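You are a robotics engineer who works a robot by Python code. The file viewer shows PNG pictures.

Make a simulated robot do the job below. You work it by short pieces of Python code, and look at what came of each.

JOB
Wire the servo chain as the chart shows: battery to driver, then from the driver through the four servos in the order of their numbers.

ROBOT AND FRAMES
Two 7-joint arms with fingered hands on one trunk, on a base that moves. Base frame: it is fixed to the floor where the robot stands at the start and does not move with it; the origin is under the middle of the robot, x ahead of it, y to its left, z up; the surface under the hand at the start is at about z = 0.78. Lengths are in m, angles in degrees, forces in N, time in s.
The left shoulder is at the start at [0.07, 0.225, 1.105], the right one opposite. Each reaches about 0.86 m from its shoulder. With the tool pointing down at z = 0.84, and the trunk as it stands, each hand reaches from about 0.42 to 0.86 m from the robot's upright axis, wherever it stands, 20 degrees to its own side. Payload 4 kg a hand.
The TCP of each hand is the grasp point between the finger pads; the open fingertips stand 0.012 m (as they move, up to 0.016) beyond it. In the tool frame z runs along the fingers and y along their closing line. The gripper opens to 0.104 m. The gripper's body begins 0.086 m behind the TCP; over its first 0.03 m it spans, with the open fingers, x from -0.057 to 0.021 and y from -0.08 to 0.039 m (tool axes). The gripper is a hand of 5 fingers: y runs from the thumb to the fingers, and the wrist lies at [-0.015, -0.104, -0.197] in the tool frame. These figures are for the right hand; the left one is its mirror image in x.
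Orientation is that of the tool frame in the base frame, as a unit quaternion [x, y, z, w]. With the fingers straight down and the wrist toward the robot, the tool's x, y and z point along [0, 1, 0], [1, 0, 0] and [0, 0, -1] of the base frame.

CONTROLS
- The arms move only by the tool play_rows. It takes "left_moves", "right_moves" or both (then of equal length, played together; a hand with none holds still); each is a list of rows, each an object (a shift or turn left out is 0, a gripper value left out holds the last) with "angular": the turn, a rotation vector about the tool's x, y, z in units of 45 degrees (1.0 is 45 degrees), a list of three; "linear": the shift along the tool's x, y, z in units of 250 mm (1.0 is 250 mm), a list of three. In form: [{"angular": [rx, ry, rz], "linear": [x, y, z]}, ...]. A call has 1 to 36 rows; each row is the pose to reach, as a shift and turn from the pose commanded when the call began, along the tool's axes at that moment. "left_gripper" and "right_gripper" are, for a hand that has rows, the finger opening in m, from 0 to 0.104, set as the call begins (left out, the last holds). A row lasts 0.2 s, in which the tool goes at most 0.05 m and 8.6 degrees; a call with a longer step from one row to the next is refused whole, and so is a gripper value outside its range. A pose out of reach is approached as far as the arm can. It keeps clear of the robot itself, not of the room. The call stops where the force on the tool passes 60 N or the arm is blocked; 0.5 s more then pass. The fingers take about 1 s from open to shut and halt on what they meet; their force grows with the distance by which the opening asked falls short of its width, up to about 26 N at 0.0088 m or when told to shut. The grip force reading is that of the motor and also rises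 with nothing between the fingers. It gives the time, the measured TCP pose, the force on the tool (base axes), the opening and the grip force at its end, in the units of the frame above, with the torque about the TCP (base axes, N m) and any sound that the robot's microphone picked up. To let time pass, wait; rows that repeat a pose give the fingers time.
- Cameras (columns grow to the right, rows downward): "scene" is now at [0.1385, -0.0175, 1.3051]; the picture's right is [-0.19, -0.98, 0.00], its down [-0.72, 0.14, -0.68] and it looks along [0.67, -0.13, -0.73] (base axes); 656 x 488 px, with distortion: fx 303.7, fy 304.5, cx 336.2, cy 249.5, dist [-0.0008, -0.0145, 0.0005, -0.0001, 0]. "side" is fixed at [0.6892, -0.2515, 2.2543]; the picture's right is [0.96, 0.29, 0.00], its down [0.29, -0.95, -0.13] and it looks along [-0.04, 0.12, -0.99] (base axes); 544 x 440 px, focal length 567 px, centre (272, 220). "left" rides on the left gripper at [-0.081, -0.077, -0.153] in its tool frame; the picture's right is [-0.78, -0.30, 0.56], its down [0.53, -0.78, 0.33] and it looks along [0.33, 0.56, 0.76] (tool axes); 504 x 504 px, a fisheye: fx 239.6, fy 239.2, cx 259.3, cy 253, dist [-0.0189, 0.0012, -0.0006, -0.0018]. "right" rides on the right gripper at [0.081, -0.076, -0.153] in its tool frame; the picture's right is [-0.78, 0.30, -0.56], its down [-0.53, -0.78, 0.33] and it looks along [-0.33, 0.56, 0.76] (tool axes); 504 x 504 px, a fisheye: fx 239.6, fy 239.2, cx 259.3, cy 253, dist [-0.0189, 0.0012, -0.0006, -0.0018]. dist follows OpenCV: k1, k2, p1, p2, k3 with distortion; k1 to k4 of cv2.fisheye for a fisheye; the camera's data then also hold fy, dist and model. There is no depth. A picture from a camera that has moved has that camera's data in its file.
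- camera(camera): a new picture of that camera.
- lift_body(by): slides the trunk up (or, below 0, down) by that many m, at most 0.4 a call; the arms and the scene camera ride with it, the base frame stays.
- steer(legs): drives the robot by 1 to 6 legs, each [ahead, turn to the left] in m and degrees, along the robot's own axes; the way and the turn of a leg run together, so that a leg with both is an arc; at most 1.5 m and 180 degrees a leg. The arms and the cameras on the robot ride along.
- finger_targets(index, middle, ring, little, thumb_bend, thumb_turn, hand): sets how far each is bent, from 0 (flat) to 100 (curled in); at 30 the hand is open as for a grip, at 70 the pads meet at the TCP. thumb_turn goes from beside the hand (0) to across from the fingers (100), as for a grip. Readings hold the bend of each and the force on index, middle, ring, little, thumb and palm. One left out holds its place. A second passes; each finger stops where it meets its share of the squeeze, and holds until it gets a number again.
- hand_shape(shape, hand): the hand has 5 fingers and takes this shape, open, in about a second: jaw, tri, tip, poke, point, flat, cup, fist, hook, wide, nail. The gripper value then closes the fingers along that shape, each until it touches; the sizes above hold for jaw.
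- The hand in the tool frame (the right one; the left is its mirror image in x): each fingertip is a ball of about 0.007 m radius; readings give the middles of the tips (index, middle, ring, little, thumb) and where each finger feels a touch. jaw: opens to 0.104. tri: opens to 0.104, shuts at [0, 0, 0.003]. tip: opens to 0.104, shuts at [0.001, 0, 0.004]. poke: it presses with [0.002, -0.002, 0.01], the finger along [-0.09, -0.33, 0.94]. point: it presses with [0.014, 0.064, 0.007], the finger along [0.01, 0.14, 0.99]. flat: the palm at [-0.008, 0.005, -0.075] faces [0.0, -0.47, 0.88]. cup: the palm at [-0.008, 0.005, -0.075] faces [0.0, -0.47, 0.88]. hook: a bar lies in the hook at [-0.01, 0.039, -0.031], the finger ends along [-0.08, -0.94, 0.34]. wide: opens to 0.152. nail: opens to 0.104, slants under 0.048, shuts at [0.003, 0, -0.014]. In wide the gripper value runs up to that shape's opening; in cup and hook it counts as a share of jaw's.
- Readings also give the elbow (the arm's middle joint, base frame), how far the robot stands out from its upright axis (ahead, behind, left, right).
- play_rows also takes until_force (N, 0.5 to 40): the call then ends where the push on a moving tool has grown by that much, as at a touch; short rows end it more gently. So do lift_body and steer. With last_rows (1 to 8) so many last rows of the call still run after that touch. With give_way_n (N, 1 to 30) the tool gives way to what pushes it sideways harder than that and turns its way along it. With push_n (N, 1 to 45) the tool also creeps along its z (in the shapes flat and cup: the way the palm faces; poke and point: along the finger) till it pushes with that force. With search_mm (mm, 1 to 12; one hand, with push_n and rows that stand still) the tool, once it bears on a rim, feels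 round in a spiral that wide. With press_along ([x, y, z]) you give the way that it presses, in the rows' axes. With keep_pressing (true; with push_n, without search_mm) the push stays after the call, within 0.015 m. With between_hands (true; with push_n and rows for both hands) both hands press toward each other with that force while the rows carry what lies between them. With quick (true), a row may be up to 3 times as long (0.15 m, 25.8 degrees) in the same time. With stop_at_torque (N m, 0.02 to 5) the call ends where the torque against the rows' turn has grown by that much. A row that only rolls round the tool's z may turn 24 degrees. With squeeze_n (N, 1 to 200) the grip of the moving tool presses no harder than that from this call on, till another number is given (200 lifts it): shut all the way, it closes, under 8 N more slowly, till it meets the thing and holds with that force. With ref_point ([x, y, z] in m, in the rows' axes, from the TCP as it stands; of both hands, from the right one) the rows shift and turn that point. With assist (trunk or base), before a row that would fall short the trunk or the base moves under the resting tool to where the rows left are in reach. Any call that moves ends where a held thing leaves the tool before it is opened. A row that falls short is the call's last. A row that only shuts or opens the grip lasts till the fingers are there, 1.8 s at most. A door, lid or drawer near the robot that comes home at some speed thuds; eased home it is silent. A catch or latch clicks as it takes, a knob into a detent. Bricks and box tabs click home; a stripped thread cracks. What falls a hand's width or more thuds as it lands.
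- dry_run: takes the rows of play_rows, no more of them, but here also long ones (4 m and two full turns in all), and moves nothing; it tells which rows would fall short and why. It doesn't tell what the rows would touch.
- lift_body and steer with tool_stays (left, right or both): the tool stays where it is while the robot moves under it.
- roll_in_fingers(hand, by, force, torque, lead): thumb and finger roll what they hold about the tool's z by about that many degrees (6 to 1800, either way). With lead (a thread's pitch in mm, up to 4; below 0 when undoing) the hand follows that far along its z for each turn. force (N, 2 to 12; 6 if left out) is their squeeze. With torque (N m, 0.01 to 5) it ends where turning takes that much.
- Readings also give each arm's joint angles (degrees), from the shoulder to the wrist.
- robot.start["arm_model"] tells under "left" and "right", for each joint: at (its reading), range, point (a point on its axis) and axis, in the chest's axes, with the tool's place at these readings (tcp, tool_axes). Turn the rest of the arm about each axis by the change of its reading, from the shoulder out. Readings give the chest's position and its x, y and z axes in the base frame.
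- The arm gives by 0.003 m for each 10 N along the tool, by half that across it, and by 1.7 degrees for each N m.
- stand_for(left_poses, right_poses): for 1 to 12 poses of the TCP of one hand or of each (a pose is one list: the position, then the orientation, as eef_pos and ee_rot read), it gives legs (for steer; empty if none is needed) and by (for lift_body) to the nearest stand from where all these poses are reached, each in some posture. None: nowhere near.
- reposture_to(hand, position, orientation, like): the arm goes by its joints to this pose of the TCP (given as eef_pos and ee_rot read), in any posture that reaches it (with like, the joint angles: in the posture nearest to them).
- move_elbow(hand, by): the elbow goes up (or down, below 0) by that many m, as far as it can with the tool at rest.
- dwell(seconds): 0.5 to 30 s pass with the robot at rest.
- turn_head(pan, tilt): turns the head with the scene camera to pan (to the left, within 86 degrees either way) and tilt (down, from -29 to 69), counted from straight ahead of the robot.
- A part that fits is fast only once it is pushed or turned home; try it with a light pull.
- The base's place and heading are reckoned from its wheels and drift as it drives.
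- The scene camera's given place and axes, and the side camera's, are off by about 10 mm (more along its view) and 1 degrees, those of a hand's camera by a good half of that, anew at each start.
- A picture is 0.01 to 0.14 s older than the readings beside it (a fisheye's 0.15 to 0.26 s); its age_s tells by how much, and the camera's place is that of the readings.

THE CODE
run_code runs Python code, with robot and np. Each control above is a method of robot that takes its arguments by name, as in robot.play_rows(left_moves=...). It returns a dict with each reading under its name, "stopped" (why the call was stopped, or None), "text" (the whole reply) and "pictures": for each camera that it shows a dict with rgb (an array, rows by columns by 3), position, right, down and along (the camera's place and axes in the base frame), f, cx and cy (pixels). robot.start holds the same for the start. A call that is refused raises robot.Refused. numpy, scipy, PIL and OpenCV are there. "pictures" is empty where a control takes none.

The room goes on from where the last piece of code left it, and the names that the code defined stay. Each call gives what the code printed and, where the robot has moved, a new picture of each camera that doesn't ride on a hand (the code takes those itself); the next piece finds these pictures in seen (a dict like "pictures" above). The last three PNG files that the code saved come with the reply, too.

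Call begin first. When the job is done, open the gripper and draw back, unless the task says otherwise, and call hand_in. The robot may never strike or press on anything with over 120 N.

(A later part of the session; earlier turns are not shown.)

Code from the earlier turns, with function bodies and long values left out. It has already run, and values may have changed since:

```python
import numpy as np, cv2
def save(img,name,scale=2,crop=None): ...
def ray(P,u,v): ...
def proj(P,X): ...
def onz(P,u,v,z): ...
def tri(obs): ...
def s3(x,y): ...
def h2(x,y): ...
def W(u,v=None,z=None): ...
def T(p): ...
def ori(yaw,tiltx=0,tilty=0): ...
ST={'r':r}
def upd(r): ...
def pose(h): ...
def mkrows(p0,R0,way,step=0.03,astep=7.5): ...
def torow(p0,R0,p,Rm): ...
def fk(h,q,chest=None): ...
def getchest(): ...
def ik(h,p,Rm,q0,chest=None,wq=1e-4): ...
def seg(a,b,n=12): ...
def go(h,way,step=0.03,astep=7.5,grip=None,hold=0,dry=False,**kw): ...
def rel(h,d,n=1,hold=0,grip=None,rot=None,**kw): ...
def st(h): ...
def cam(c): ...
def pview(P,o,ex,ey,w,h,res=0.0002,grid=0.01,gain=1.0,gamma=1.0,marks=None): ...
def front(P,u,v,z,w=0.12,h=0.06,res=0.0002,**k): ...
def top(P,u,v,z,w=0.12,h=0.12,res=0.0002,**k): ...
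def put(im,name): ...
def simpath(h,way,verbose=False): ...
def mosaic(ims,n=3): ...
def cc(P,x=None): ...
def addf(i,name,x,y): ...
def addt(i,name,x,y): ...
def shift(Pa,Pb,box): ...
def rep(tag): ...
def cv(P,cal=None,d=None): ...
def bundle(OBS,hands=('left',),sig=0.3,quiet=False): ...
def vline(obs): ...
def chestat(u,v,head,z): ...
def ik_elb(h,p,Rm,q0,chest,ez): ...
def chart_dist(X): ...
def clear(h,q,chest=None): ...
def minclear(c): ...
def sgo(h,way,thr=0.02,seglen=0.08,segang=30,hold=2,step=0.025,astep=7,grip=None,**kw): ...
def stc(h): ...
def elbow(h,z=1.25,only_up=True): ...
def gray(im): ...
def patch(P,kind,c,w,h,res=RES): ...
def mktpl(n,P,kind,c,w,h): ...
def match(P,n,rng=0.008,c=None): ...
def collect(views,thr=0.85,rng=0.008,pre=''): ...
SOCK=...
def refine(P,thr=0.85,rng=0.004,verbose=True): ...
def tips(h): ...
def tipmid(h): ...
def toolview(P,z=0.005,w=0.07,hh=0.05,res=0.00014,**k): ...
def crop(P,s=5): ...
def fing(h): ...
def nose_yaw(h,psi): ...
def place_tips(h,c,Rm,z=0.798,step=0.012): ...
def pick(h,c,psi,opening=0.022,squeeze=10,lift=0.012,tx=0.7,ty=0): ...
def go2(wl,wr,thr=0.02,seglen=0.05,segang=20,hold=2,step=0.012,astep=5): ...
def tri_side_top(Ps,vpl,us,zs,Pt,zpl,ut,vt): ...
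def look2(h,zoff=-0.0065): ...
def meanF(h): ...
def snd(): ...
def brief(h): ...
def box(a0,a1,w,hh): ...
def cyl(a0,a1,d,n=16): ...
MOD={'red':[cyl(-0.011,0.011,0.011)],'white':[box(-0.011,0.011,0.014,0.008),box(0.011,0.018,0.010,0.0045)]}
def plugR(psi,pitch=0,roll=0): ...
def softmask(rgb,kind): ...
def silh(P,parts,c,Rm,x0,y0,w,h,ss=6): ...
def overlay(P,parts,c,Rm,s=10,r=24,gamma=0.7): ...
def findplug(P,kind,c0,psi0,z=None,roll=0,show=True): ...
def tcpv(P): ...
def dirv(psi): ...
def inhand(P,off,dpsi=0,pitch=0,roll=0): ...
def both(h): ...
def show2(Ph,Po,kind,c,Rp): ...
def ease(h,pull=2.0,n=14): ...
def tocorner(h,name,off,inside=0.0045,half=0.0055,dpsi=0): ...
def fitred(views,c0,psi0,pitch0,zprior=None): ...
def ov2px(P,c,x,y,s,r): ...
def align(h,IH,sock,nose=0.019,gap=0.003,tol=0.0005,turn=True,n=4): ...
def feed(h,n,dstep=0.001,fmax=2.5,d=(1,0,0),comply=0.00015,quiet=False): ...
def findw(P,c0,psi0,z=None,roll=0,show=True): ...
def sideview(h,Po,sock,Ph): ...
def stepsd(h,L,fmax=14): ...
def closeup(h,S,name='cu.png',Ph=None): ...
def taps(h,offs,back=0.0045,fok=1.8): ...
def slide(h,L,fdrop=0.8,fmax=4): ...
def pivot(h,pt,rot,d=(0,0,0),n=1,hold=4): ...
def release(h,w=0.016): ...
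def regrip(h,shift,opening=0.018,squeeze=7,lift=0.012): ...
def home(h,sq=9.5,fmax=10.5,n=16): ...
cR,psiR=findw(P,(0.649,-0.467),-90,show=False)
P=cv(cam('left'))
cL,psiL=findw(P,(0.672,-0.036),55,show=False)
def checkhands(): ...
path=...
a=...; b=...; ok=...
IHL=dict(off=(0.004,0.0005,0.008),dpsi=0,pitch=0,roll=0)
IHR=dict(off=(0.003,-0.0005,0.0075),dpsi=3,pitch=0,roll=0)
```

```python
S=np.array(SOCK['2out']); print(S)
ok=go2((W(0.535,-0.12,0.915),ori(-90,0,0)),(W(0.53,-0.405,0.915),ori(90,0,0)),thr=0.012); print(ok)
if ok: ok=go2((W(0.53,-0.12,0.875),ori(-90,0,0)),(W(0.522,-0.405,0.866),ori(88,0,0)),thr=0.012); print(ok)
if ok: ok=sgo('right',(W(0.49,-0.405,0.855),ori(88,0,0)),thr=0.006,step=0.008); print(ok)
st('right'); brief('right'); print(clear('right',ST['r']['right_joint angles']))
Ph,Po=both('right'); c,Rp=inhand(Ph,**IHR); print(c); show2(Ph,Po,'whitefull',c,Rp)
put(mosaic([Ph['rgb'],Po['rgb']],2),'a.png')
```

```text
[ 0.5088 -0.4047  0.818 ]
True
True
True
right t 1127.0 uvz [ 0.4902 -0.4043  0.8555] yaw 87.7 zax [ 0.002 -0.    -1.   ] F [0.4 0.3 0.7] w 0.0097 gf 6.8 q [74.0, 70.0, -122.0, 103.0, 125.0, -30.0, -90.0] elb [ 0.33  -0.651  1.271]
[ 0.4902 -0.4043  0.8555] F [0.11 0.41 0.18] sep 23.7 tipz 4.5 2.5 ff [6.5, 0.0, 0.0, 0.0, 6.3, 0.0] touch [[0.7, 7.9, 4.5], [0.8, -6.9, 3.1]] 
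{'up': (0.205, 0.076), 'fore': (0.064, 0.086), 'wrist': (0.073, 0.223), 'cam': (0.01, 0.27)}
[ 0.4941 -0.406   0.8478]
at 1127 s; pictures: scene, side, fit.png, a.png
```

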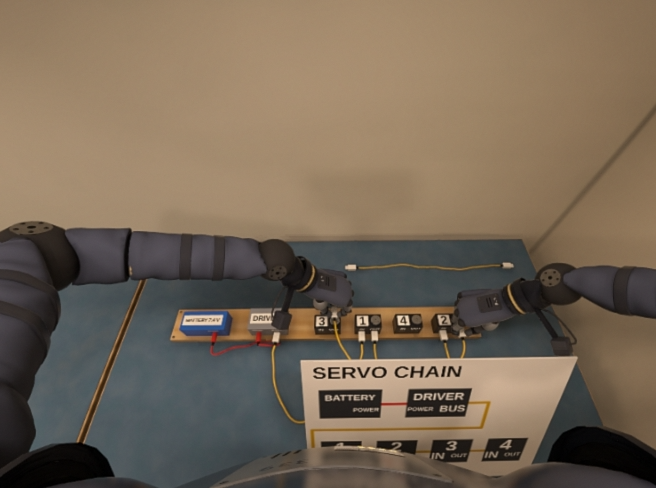

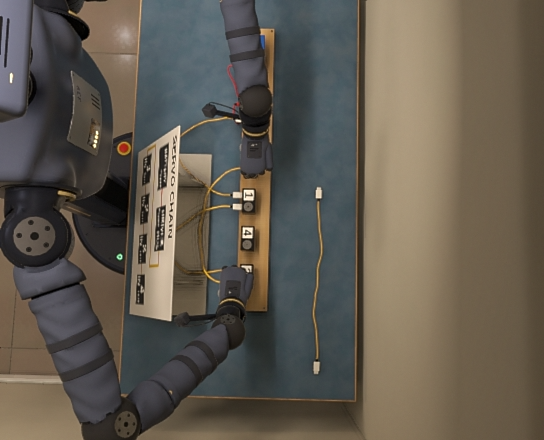

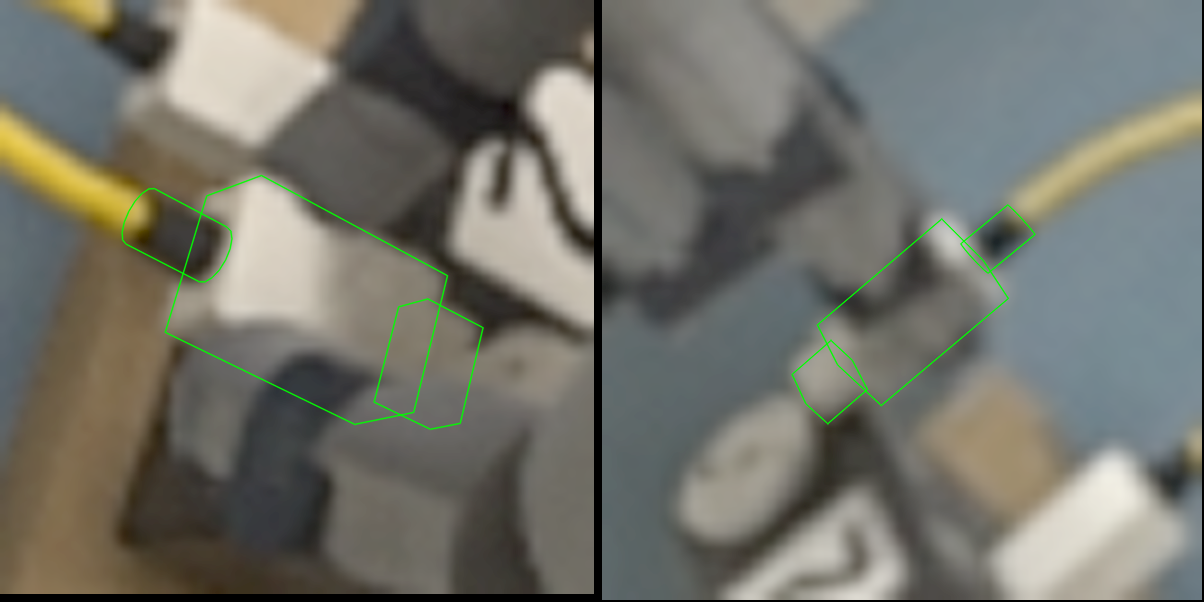

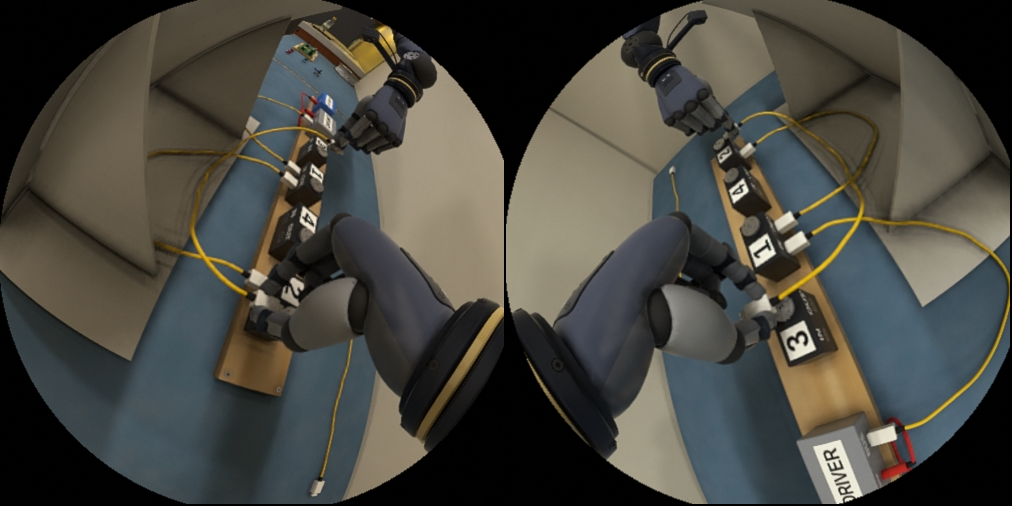

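```python
r=rel('right',[-0.0085,0.001,-0.008],n=3,hold=1,until_force=3); brief('right')
r=rel('right',[0,0,-0.021],n=6,hold=3,until_force=2.5); brief('right')
print(clear('right',ST['r']['right_joint angles']))
P=align('right',IHR,S,nose=0.018,gap=0.003)
Ph,Po=both('right'); c,Rp=inhand(Ph,**IHR); print(c); show2(Ph,Po,'whitefull',c,Rp); closeup('right',S,Ph=Ph); brief('right')
```

```text
[ 0.4817 -0.4051  0.8467] F None sep 23.7 tipz 4.5 2.5 ff [6.3, 0.1, 0.0, 0.1, 6.4, 0.1] touch [[1.1, 6.9, 4.5], [1.3, -7.3, 3.0]] 
[ 0.4831 -0.4039  0.8252] F [ 0.19  0.   -0.38] sep 23.7 tipz 4.5 2.5 ff [6.2, 0.0, 0.0, 0.1, 6.2, 0.1] touch [[0.9, 6.9, 3.5], [1.2, -6.8, 2.9]] 
{'up': (0.192, 0.082), 'fore': (0.052, 0.092), 'wrist': (0.07, 0.224), 'cam': (0.018, 0.271)}
nose [ 0.5056 -0.4037  0.8187] err [ 0.2 -1.  -0.7] turn [ 0.  0. -0.]
[ 0.487  -0.4051  0.817 ]
[ 0.4849 -0.4044  0.8263] F [0.09 0.11 0.02] sep 23.7 tipz 4.5 2.5 ff [6.3, 0.0, 0.0, 0.1, 6.2, 0.0] touch [[0.8, 7.1, 4.4], [1.7, -6.7, 3.4]]
at 1134 s; pictures: scene, side, fit.png, cu.png
```

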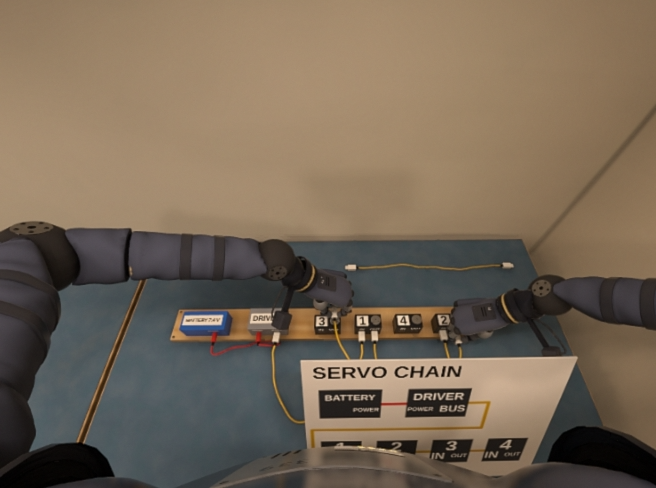

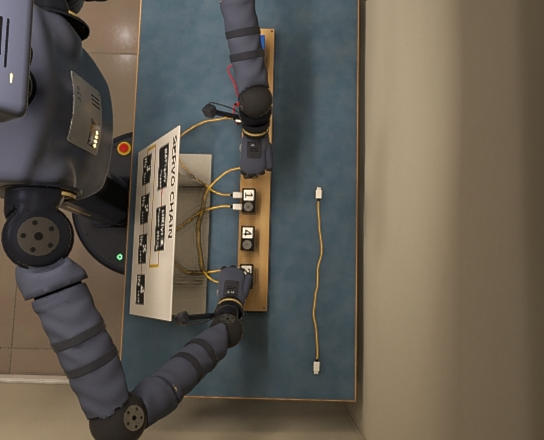

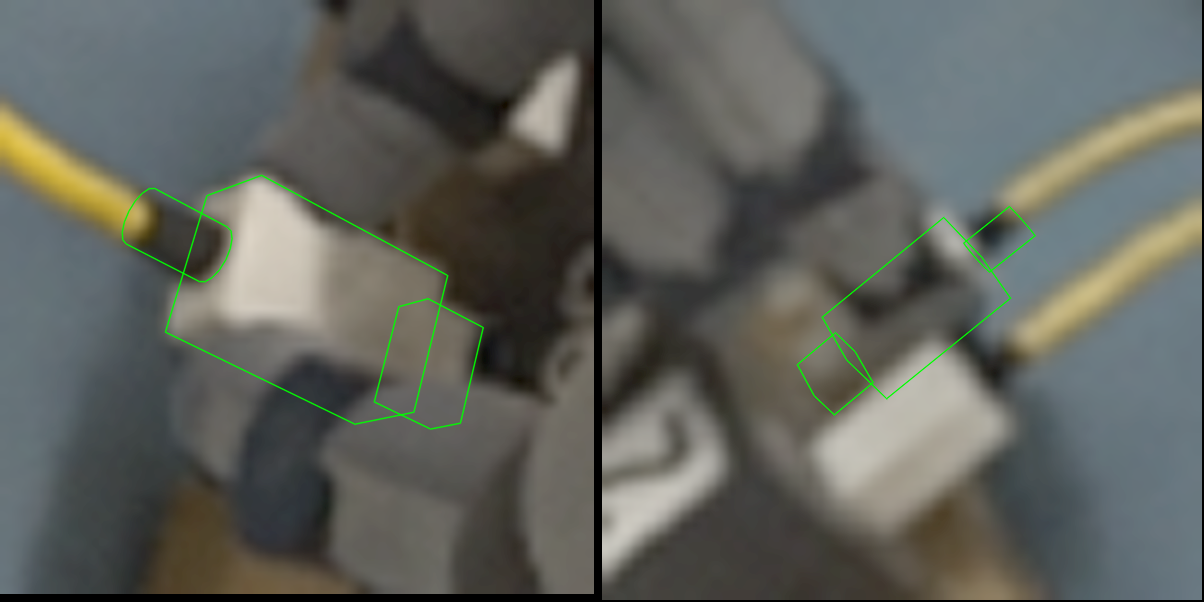

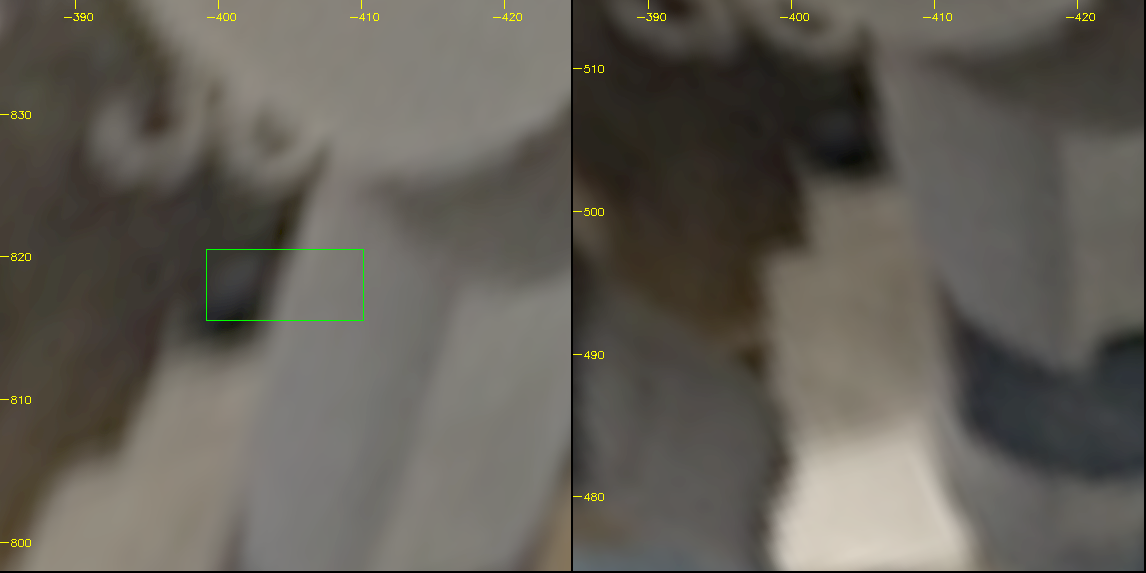

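```python
sn=stepsd('right',[(1,0.3,0.6)]+[(1,0,0)]*9,fmax=1.8)
Ph,Po=both('right'); c,Rp=inhand(Ph,**IHR); print(c,c+0.018*Rp[:,0]); closeup('right',S,Ph=Ph); brief('right')
```

```text
(1, 0.3, 0.6) [ 0.4863 -0.4048  0.8252] [-0.18  0.26 -0.31] [6.3, 0.1, 0.0, 0.0, 6.4, 0.0] 
(1, 0, 0) [ 0.487  -0.4043  0.828 ] [-0.02 -0.21 -0.02] [6.2, 0.1, 0.0, 0.0, 6.2, 0.1] 
(1, 0, 0) [ 0.4886 -0.4037  0.8264] [-0.09 -0.14  0.04] [6.7, 0.0, 0.0, 0.0, 6.8, 0.0] 
(1, 0, 0) [ 0.4891 -0.4044  0.8257] [-1.89  0.42  0.25] [7.2, 0.0, 0.0, 0.0, 6.7, 0.0] 
[ 0.4917 -0.4054  0.819 ] [ 0.5097 -0.4052  0.819 ]
[ 0.4891 -0.4044  0.8257] F [-1.89  0.42  0.25] sep 23.8 tipz 4.5 2.3 ff [7.2, 0.0, 0.0, 0.0, 6.7, 0.0] touch [[0.4, 7.0, 4.3], [1.0, -6.9, 3.0]]
at 1138 s; pictures: scene, side, cu.png
```

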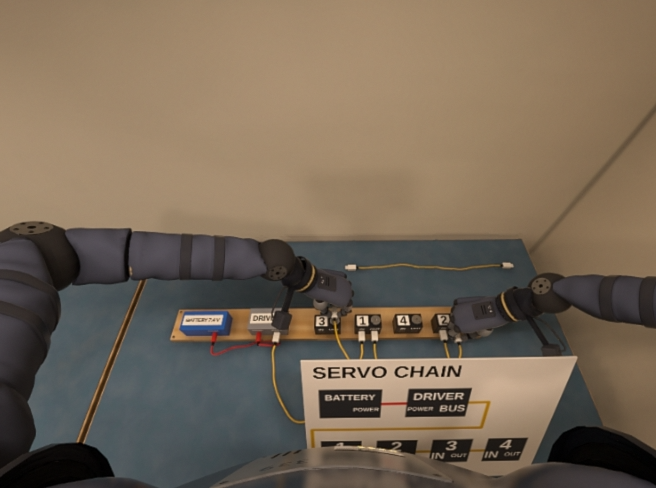

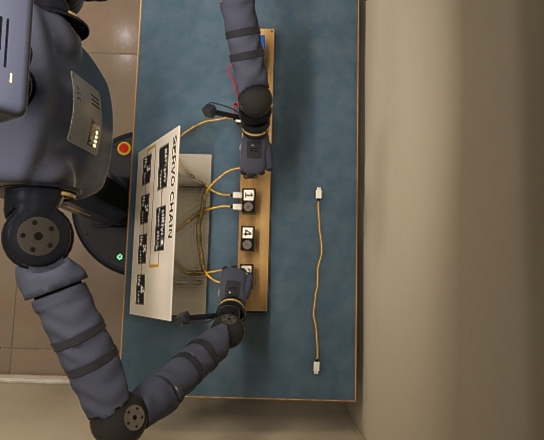

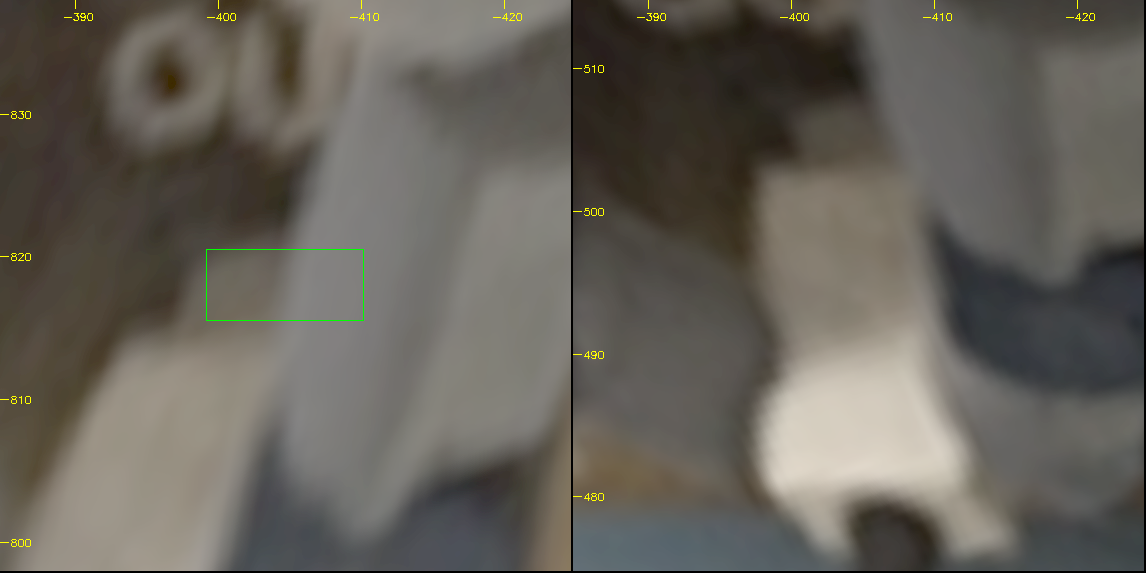

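```python
sn=stepsd('right',[(0,0,-0.7),(0.5,0.5,0),(0.5,-0.3,-0.3),(1,0,-0.3),(1,0,-0.2),(1,0,0)],fmax=4.6)
Ph,Po=both('right'); c,Rp=inhand(Ph,**IHR); print(c,c+0.018*Rp[:,0]); closeup('right',S,Ph=Ph); brief('right')
```

```text
(0, 0, -0.7) [ 0.489  -0.4044  0.8256] [-1.47  0.41  0.08] [7.1, 0.1, 0.1, 0.1, 6.7, 0.0] 
(0.5, 0.5, 0) [ 0.4886 -0.4039  0.8253] [-1.67 -0.16 -0.03] [6.7, 0.1, 0.0, 0.0, 6.9, 0.0] 
(0.5, -0.3, -0.3) [ 0.489  -0.4044  0.8256] [-2.81  0.34  0.3 ] [7.5, 0.0, 0.0, 0.1, 6.6, 0.0] 
(1, 0, -0.3) [ 0.4891 -0.4041  0.825 ] [-3.02  0.72  0.99] [7.3, 0.0, 0.0, 0.1, 6.8, 0.1] 
(1, 0, -0.2) [ 0.4893 -0.4046  0.8258] [-4.    0.67  0.59] [7.2, 0.0, 0.1, 0.1, 6.8, 0.0] 
(1, 0, 0) [ 0.4899 -0.4041  0.8238] [-5.04  0.89  0.63] [6.9, 0.0, 0.0, 0.0, 6.5, 0.0] 
[ 0.4926 -0.4046  0.8172] [ 0.5106 -0.4045  0.8172]
[ 0.4899 -0.4041  0.8238] F [-5.04  0.89  0.63] sep 24.7 tipz 4.7 3.0 ff [6.9, 0.0, 0.0, 0.0, 6.5, 0.0] touch [[1.7, 7.4, 4.6], [0.7, -7.0, 2.8]]
at 1143 s; pictures: scene, side, cu.png
```

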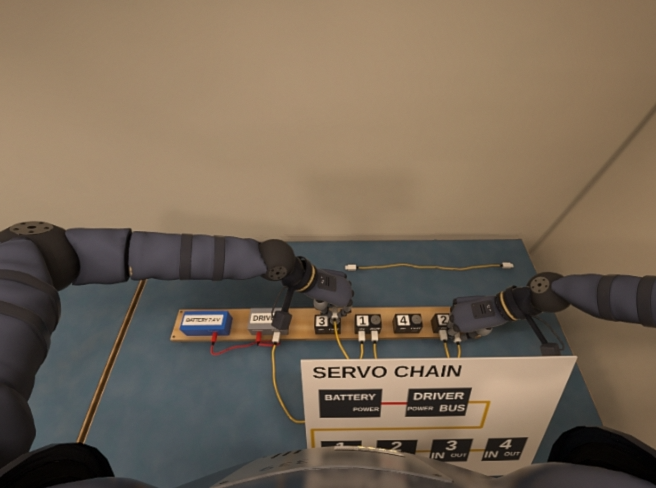

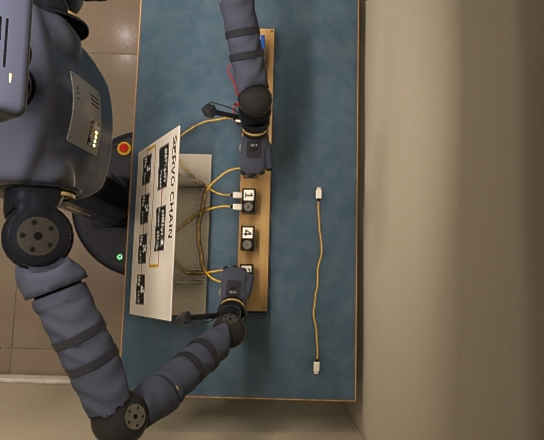

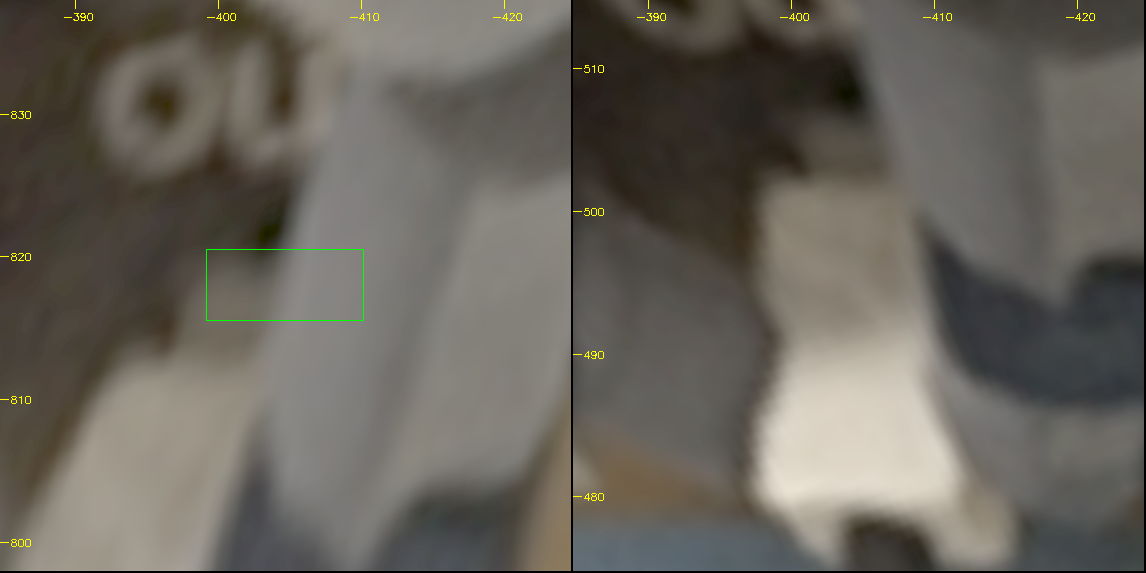

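```python
sn=stepsd('right',[(-1,0.8,0),(0,0,0.8),(0,0.8,0),(0,0,0.8),(0,-1,0),(0,-1,0),(0,0,-0.8),(0,1,0)],fmax=7)
Ph,Po=both('right'); c,Rp=inhand(Ph,**IHR); print(c,c+0.018*Rp[:,0]); closeup('right',S,Ph=Ph); brief('right')
```

```text
(-1, 0.8, 0) [ 0.4899 -0.4039  0.8234] [-4.1   0.33  0.62] [6.7, 0.1, 0.0, 0.1, 6.8, 0.0] 
(0, 0, 0.8) [ 0.4905 -0.4036  0.8257] [-4.16  0.18  0.41] [6.7, 0.0, 0.1, 0.0, 6.6, 0.1] 
(0, 0.8, 0) [ 0.4904 -0.4031  0.8257] [-3.32 -0.46  0.51] [6.3, 0.0, 0.0, 0.0, 7.3, 0.0] 
(0, 0, 0.8) [ 0.4904 -0.4031  0.8257] [-2.9  -0.75  0.43] [6.4, 0.0, 0.0, 0.0, 7.2, 0.0] 
(0, -1, 0) [ 0.4907 -0.4033  0.8258] [-4.32 -0.59  0.8 ] [6.6, 0.0, 0.0, 0.0, 7.0, 0.0] 
(0, -1, 0) [ 0.4908 -0.4037  0.826 ] [-4.4   1.04  0.16] [7.1, 0.1, 0.0, 0.0, 6.5, 0.1] 
(0, 0, -0.8) [ 0.4906 -0.4041  0.8253] [-4.77  0.95  1.04] [7.4, 0.0, 0.0, 0.1, 6.4, 0.0] 
(0, 1, 0) [ 0.4906 -0.4039  0.8255] [-4.29  0.16  0.2 ] [6.9, 0.1, 0.1, 0.0, 6.7, 0.0] 
[ 0.4941 -0.4045  0.8178] [ 0.5121 -0.4044  0.8178]
[ 0.4906 -0.4039  0.8255] F [-4.29  0.16  0.2 ] sep 23.9 tipz 3.7 3.0 ff [6.9, 0.1, 0.1, 0.0, 6.7, 0.0] touch [[0.6, 7.1, 4.5], [1.3, -6.7, 2.7]]
at 1151 s; pictures: scene, side, cu.png
```

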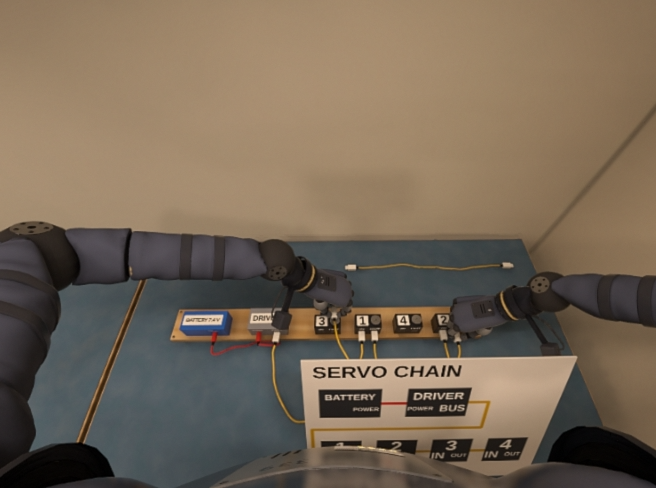

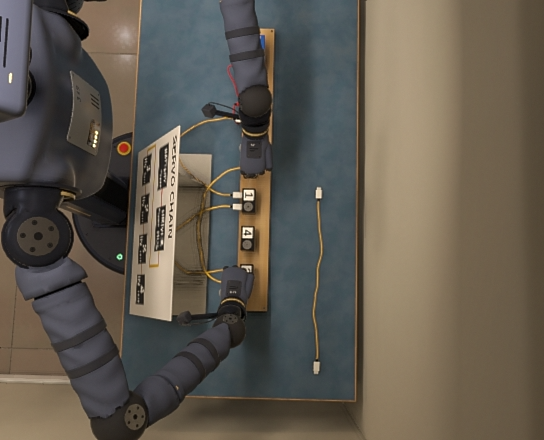

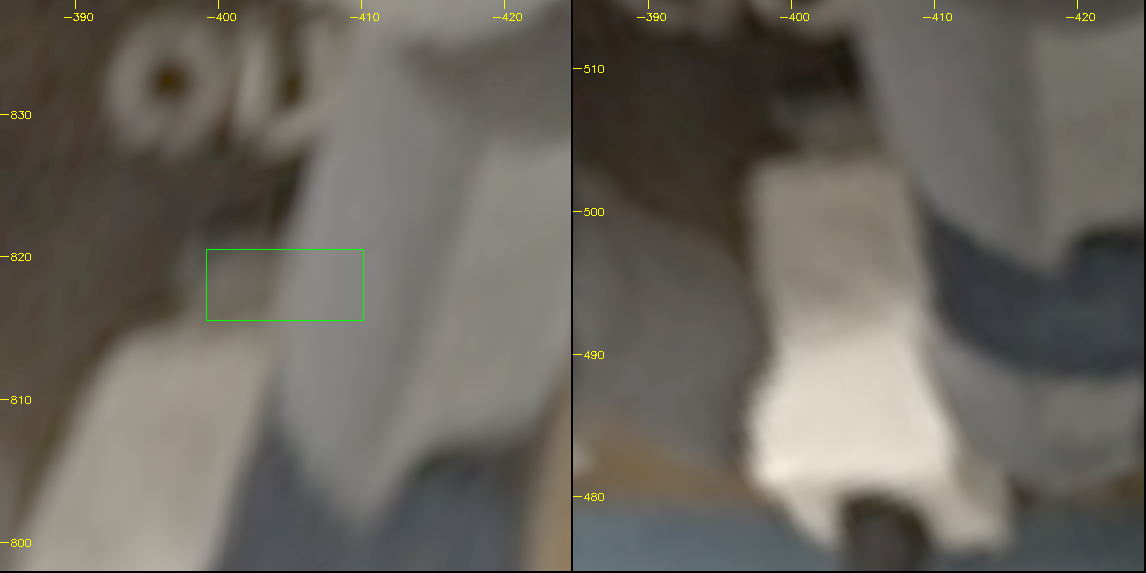

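```python
sn=home('right',n=12)
Ph,Po=both('right'); c,Rp=inhand(Ph,**IHR); print(sn,c); closeup('right',S,Ph=Ph); brief('right')
```

```text
[ 0.4904 -0.4036  0.8255] F [-4.79  0.84  0.61] sep 23.1 tipz 3.7 2.9 ff [10.1, 0.0, 0.0, 0.0, 9.4, 0.1] touch [[1.5, 6.7, 4.1], [0.6, -6.7, 2.6]] 
(0.9, 0, 0) [ 0.4905 -0.4037  0.8255] [-4.93  0.67  0.72] [10.1, 0.1, 0.0, 0.0, 9.6, 0.0] 
(0.9, 0, 0) [ 0.4906 -0.4034  0.8257] [-5.38  0.22  0.94] [9.9, 0.0, 0.0, 0.1, 9.9, 0.0] 
(0.9, 0, 0) [ 0.491  -0.4036  0.826 ] [-6.59  1.14  0.92] [10.3, 0.1, 0.0, 0.1, 9.4, 0.0] 
(0.9, 0, 0) [ 0.491  -0.4035  0.8255] [-7.17  1.16  1.67] [10.6, 0.0, 0.0, 0.1, 9.4, 0.0] 
(0.9, 0, 0) [ 0.4911 -0.4043  0.8253] [-7.93  1.45  1.83] [10.6, 0.0, 0.1, 0.1, 9.5, 0.0] 
(0.9, 0, 0) [ 0.4912 -0.4043  0.8255] [-8.09  1.86  1.39] [10.5, 0.0, 0.1, 0.0, 9.5, 0.0] 
(0.9, 0, 0) [ 0.4926 -0.4049  0.8252] [-9.19  1.05  1.4 ] [9.9, 0.0, 0.0, 0.0, 8.7, 0.1] 
(0, -1, 0) [ 0.4925 -0.4054  0.8248] [-8.81  1.74  1.87] [11.0, 0.0, 0.1, 0.0, 8.9, 0.0] 
(0.9, 0, 0) [ 0.4928 -0.4051  0.8253] [-9.44  1.6   2.19] [10.8, 0.1, 0.1, 0.1, 9.0, 0.1] 
(0, 1, 0) [ 0.494  -0.4044  0.8269] [-9.44  2.06  2.18] [10.9, 0.1, 0.0, 0.0, 9.2, 0.1] 
(0, 1, 0) [ 0.4932 -0.4038  0.8258] [-8.37  0.36  1.72] [9.7, 0.0, 0.0, 0.0, 9.5, 0.1] 
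(0.9, 0, 0) [ 0.4938 -0.4035  0.826 ] [-9.12  0.38  1.53] [9.7, 0.0, 0.0, 0.0, 9.7, 0.0] 
False [ 0.4971 -0.4044  0.8183]
[ 0.4938 -0.4035  0.826 ] F [-9.12  0.38  1.53] sep 22.5 tipz 4.2 1.4 ff [9.7, 0.0, 0.0, 0.0, 9.7, 0.0] touch [[0.8, 6.3, 3.6], [0.9, -7.6, 2.6]]
at 1164 s; pictures: scene, side, cu.png
```

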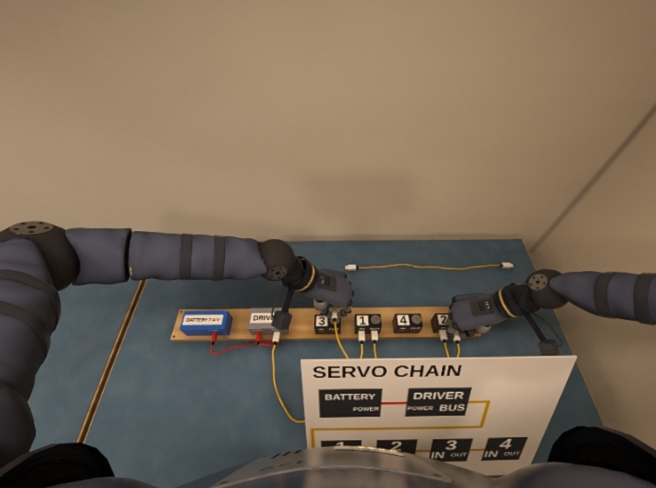

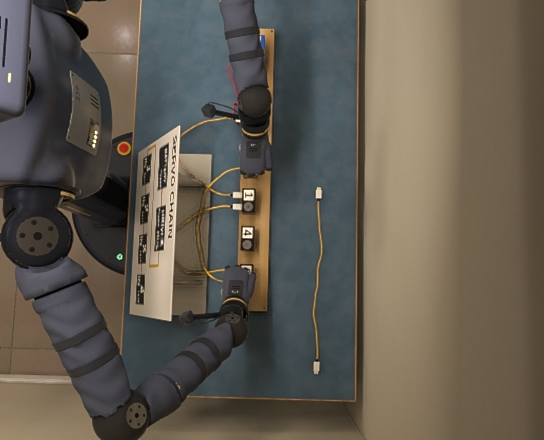

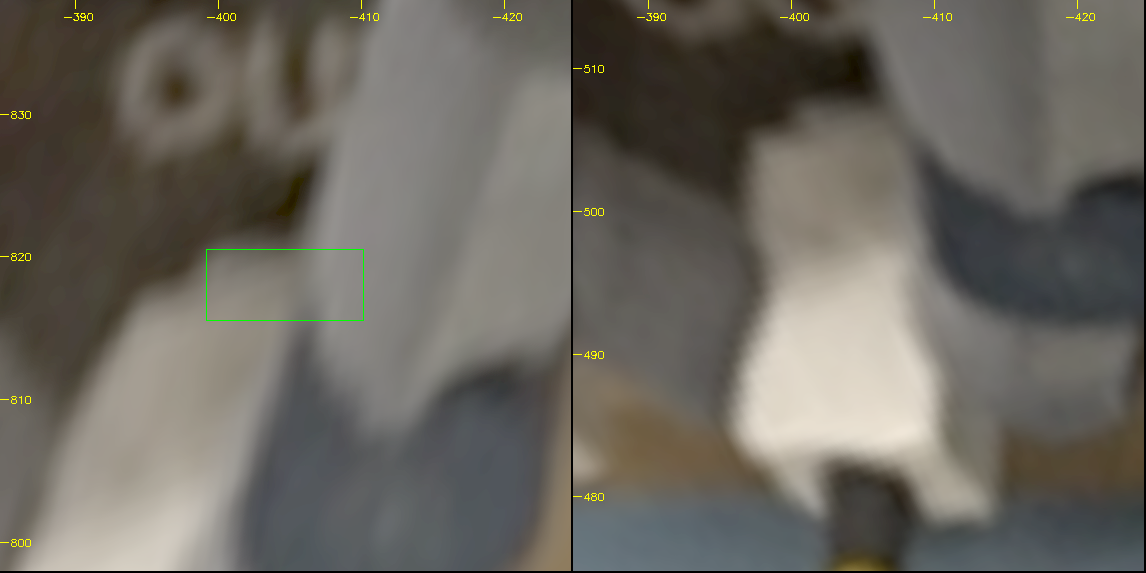

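```python
sn=stepsd('right',[(0,0,-0.8),(0.8,0,0),(0.8,-0.6,0),(0.8,0,-0.4),(0,0.8,0),(0.8,0,0),(0,-0.8,0)],fmax=11.5)
Ph,Po=both('right'); c,Rp=inhand(Ph,**IHR); print(sn,c); closeup('right',S,Ph=Ph); brief('right')
```

```text
(0, 0, -0.8) [ 0.4937 -0.4035  0.8254] [-8.68  0.32  1.89] [9.5, 0.0, 0.0, 0.0, 9.7, 0.0] 
(0.8, 0, 0) [ 0.494  -0.4038  0.825 ] [-9.71  0.21  2.01] [9.4, 0.0, 0.1, 0.0, 9.8, 0.1] 
(0.8, -0.6, 0) [ 0.4958 -0.4041  0.8246] [-10.19   1.25   2.07] [10.3, 0.0, 0.1, 0.0, 9.2, 0.0] 
(0.8, 0, -0.4) [ 0.495  -0.4028  0.8252] [-9.72  0.99  2.35] [9.6, 0.0, 0.0, 0.1, 9.5, 0.1] 
(0, 0.8, 0) [ 0.4985 -0.4024  0.8239] [-7.85  0.14  1.76] [8.9, 0.0, 0.1, 0.0, 10.0, 0.0] ['heard: snap']
True [ 0.5008 -0.4033  0.8174]
[ 0.4985 -0.4024  0.8239] F [-7.85  0.14  1.76] sep 23.2 tipz 4.2 3.2 ff [8.9, 0.0, 0.1, 0.0, 10.0, 0.0] touch [[1.2, 6.6, 4.2], [1.9, -7.2, 2.6]] ['heard: snap']
at 1168 s; pictures: scene, side, cu.png
```

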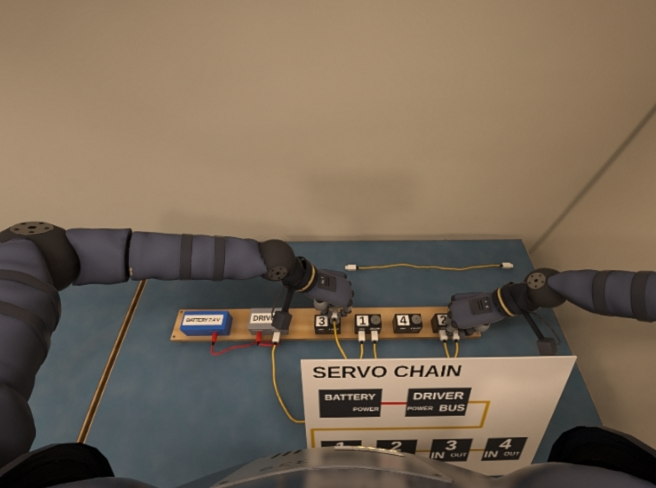

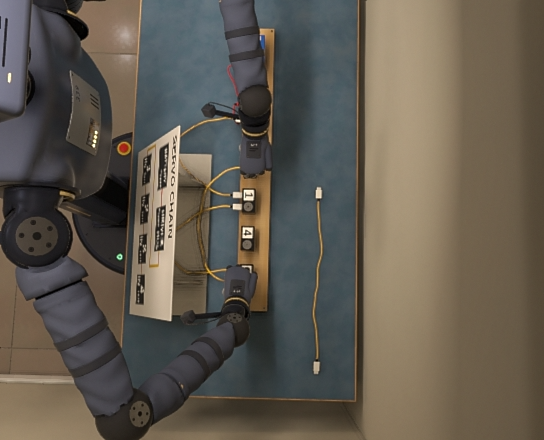

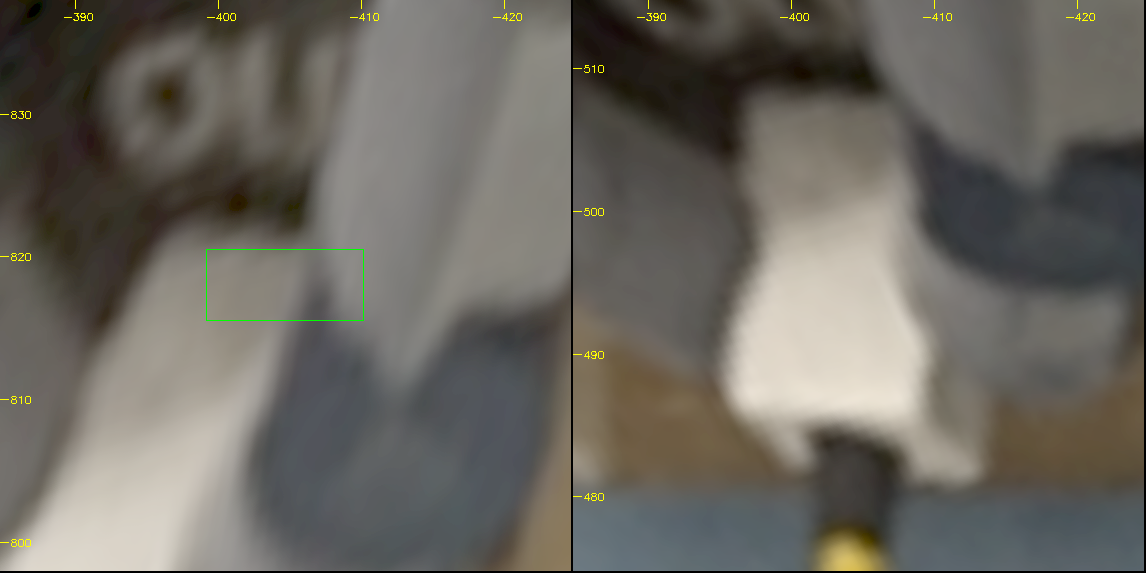

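```python
ease('right')
if abs(meanF('right')[0])<1.5: release('right',0.0135)
Ph,Po=both('right'); put(top(Ph,0.495,-0.39,0.8225,0.08,0.05,0.00012,gamma=0.7),'a.png'); st('right')
```

```text
[ 0.494  -0.404   0.8247] F [ 3.24 -0.65  0.56] sep 22.1 tipz 4.2 2.8 ff [8.2, 0.0, 0.0, 0.0, 8.8, 0.0] touch [[0.2, 6.8, 4.0], [-0.7, -7.1, 2.9]] 
[ 0.4957 -0.4031  0.8244] F [ 0.6  -0.88  0.33] sep 23.9 tipz 4.2 2.6 ff [8.2, 0.0, 0.0, 0.1, 8.8, 0.1] touch [[1.3, 7.4, 3.9], [-0.5, -6.9, 2.6]] 
[ 0.4956 -0.403   0.8244] F [ 0.03 -0.56  0.44] sep 28.3 tipz 4.7 3.1 ff [0.8, 0.0, 0.1, 0.1, 0.1, 0.1] touch [[0.4, 19.6, 2.5], None] 
[ 0.4954 -0.4028  0.8365] F [0.12 0.1  0.24] sep 28.0 tipz 4.3 3.1 ff [0.1, 0.0, 0.0, 0.1, 0.1, 0.0] touch [None, None] 
[ 0.5223 -0.4042  0.8679] F [ 0.12 -0.04 -0.06] sep 28.0 tipz 4.3 3.1 ff [0.1, 0.0, 0.0, 0.0, 0.0, 0.0] touch [None, None] 
right t 1179.0 uvz [ 0.5223 -0.4042  0.8679] yaw 87.2 zax [ 0.002 -0.002 -1.   ] F [ 0.1  0.5 -0.4] w 0.0134 gf 0.0 q [75.0, 68.0, -118.0, 100.0, 126.0, -34.0, -88.0] elb [ 0.339 -0.645  1.272]
at 1179 s; pictures: scene, side, a.png
```

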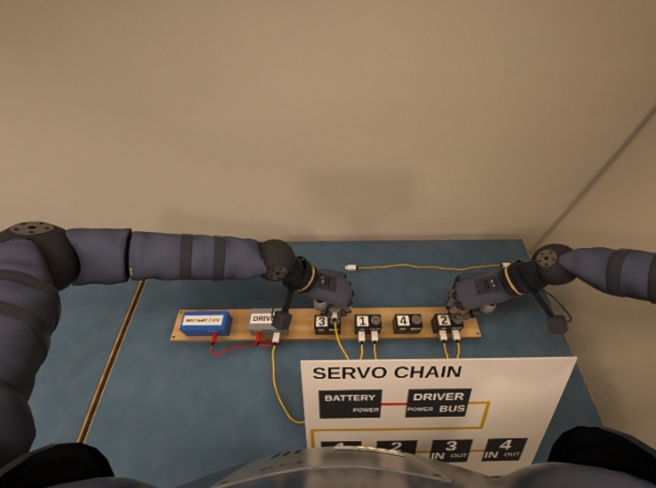

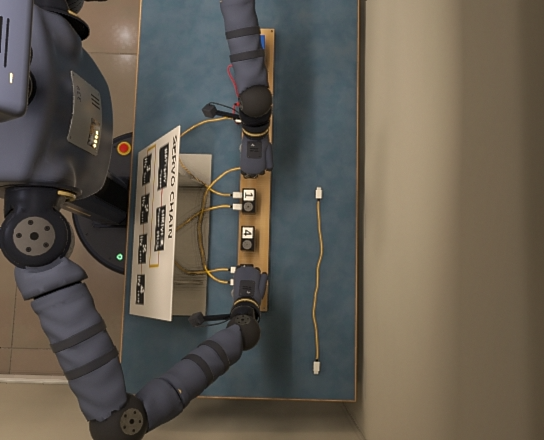

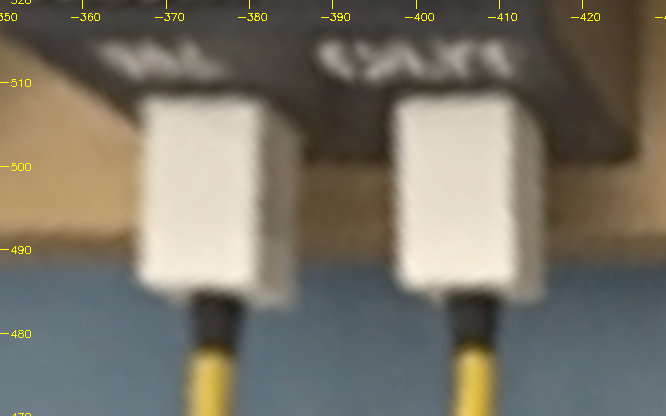

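```python
S=np.array(SOCK['3in']); print(S)
ok=sgo('left',(W(0.522,-0.0897,0.866),ori(-90,0,0)),thr=0.012,step=0.01,astep=4); print(ok); brief('left')
ok=sgo('right',[(W(0.54,-0.38,0.885),ori(90,0,0)),(W(0.54,-0.21,0.878),ori(90,-10,0))],thr=0.012,step=0.02); print(ok); st('right')
ok=sgo('left',(W(0.49,-0.0897,0.855),ori(-90,0,0)),thr=0.008,step=0.008); print(ok); st('left')
print(clear('left',ST['r']['left_joint angles'])); brief('left')
Ph,Po=both('left'); c,Rp=inhand(Ph,**IHL); print(c); show2(Ph,Po,'whitefull',c,Rp)
put(mosaic([Ph['rgb'],Po['rgb']],2),'a.png')
```

```text
[ 0.5088 -0.0897  0.818 ]
True
[ 0.5225 -0.0899  0.8641] F [-0.05 -0.21  0.04] sep 24.5 tipz 4.2 3.2 ff [6.1, 0.1, 0.0, 0.0, 6.1, 0.0] touch [[-1.9, 8.1, 4.3], [-0.7, -6.9, 2.5]] 
True
right t 1184.7 uvz [ 0.5408 -0.2106  0.8782] yaw 90.0 zax [-0.002  0.175 -0.985] F [-0.5 -0.3 -0.1] w 0.0145 gf 0.1 q [74.0, 46.0, -118.0, 101.0, 129.0, -20.0, -76.0] elb [ 0.44 -0.57  1.24]
True
left t 1186.1 uvz [ 0.4888 -0.088   0.8553] yaw -90.3 zax [ 0.004 -0.003 -1.   ] F [ 0.6  0.3 -0.4] w 0.0103 gf 6.8 q [64.0, 36.0, -109.0, 107.0, 69.0, -30.0, -18.0] elb [0.443 0.29  1.19 ]
{'up': (0.281, 0.33), 'fore': (0.102, 0.277), 'wrist': (0.088, 0.274), 'cam': (0.037, 0.385)}
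[ 0.4888 -0.088   0.8553] F [ 0.26 -0.28 -0.47] sep 24.4 tipz 4.2 3.0 ff [7.0, 0.0, 0.1, 0.1, 6.9, 0.0] touch [[-0.7, 6.8, 3.3], [0.0, -7.0, 2.3]] 
[ 0.4936 -0.0889  0.8476]
at 1186 s; pictures: scene, side, fit.png, a.png
```

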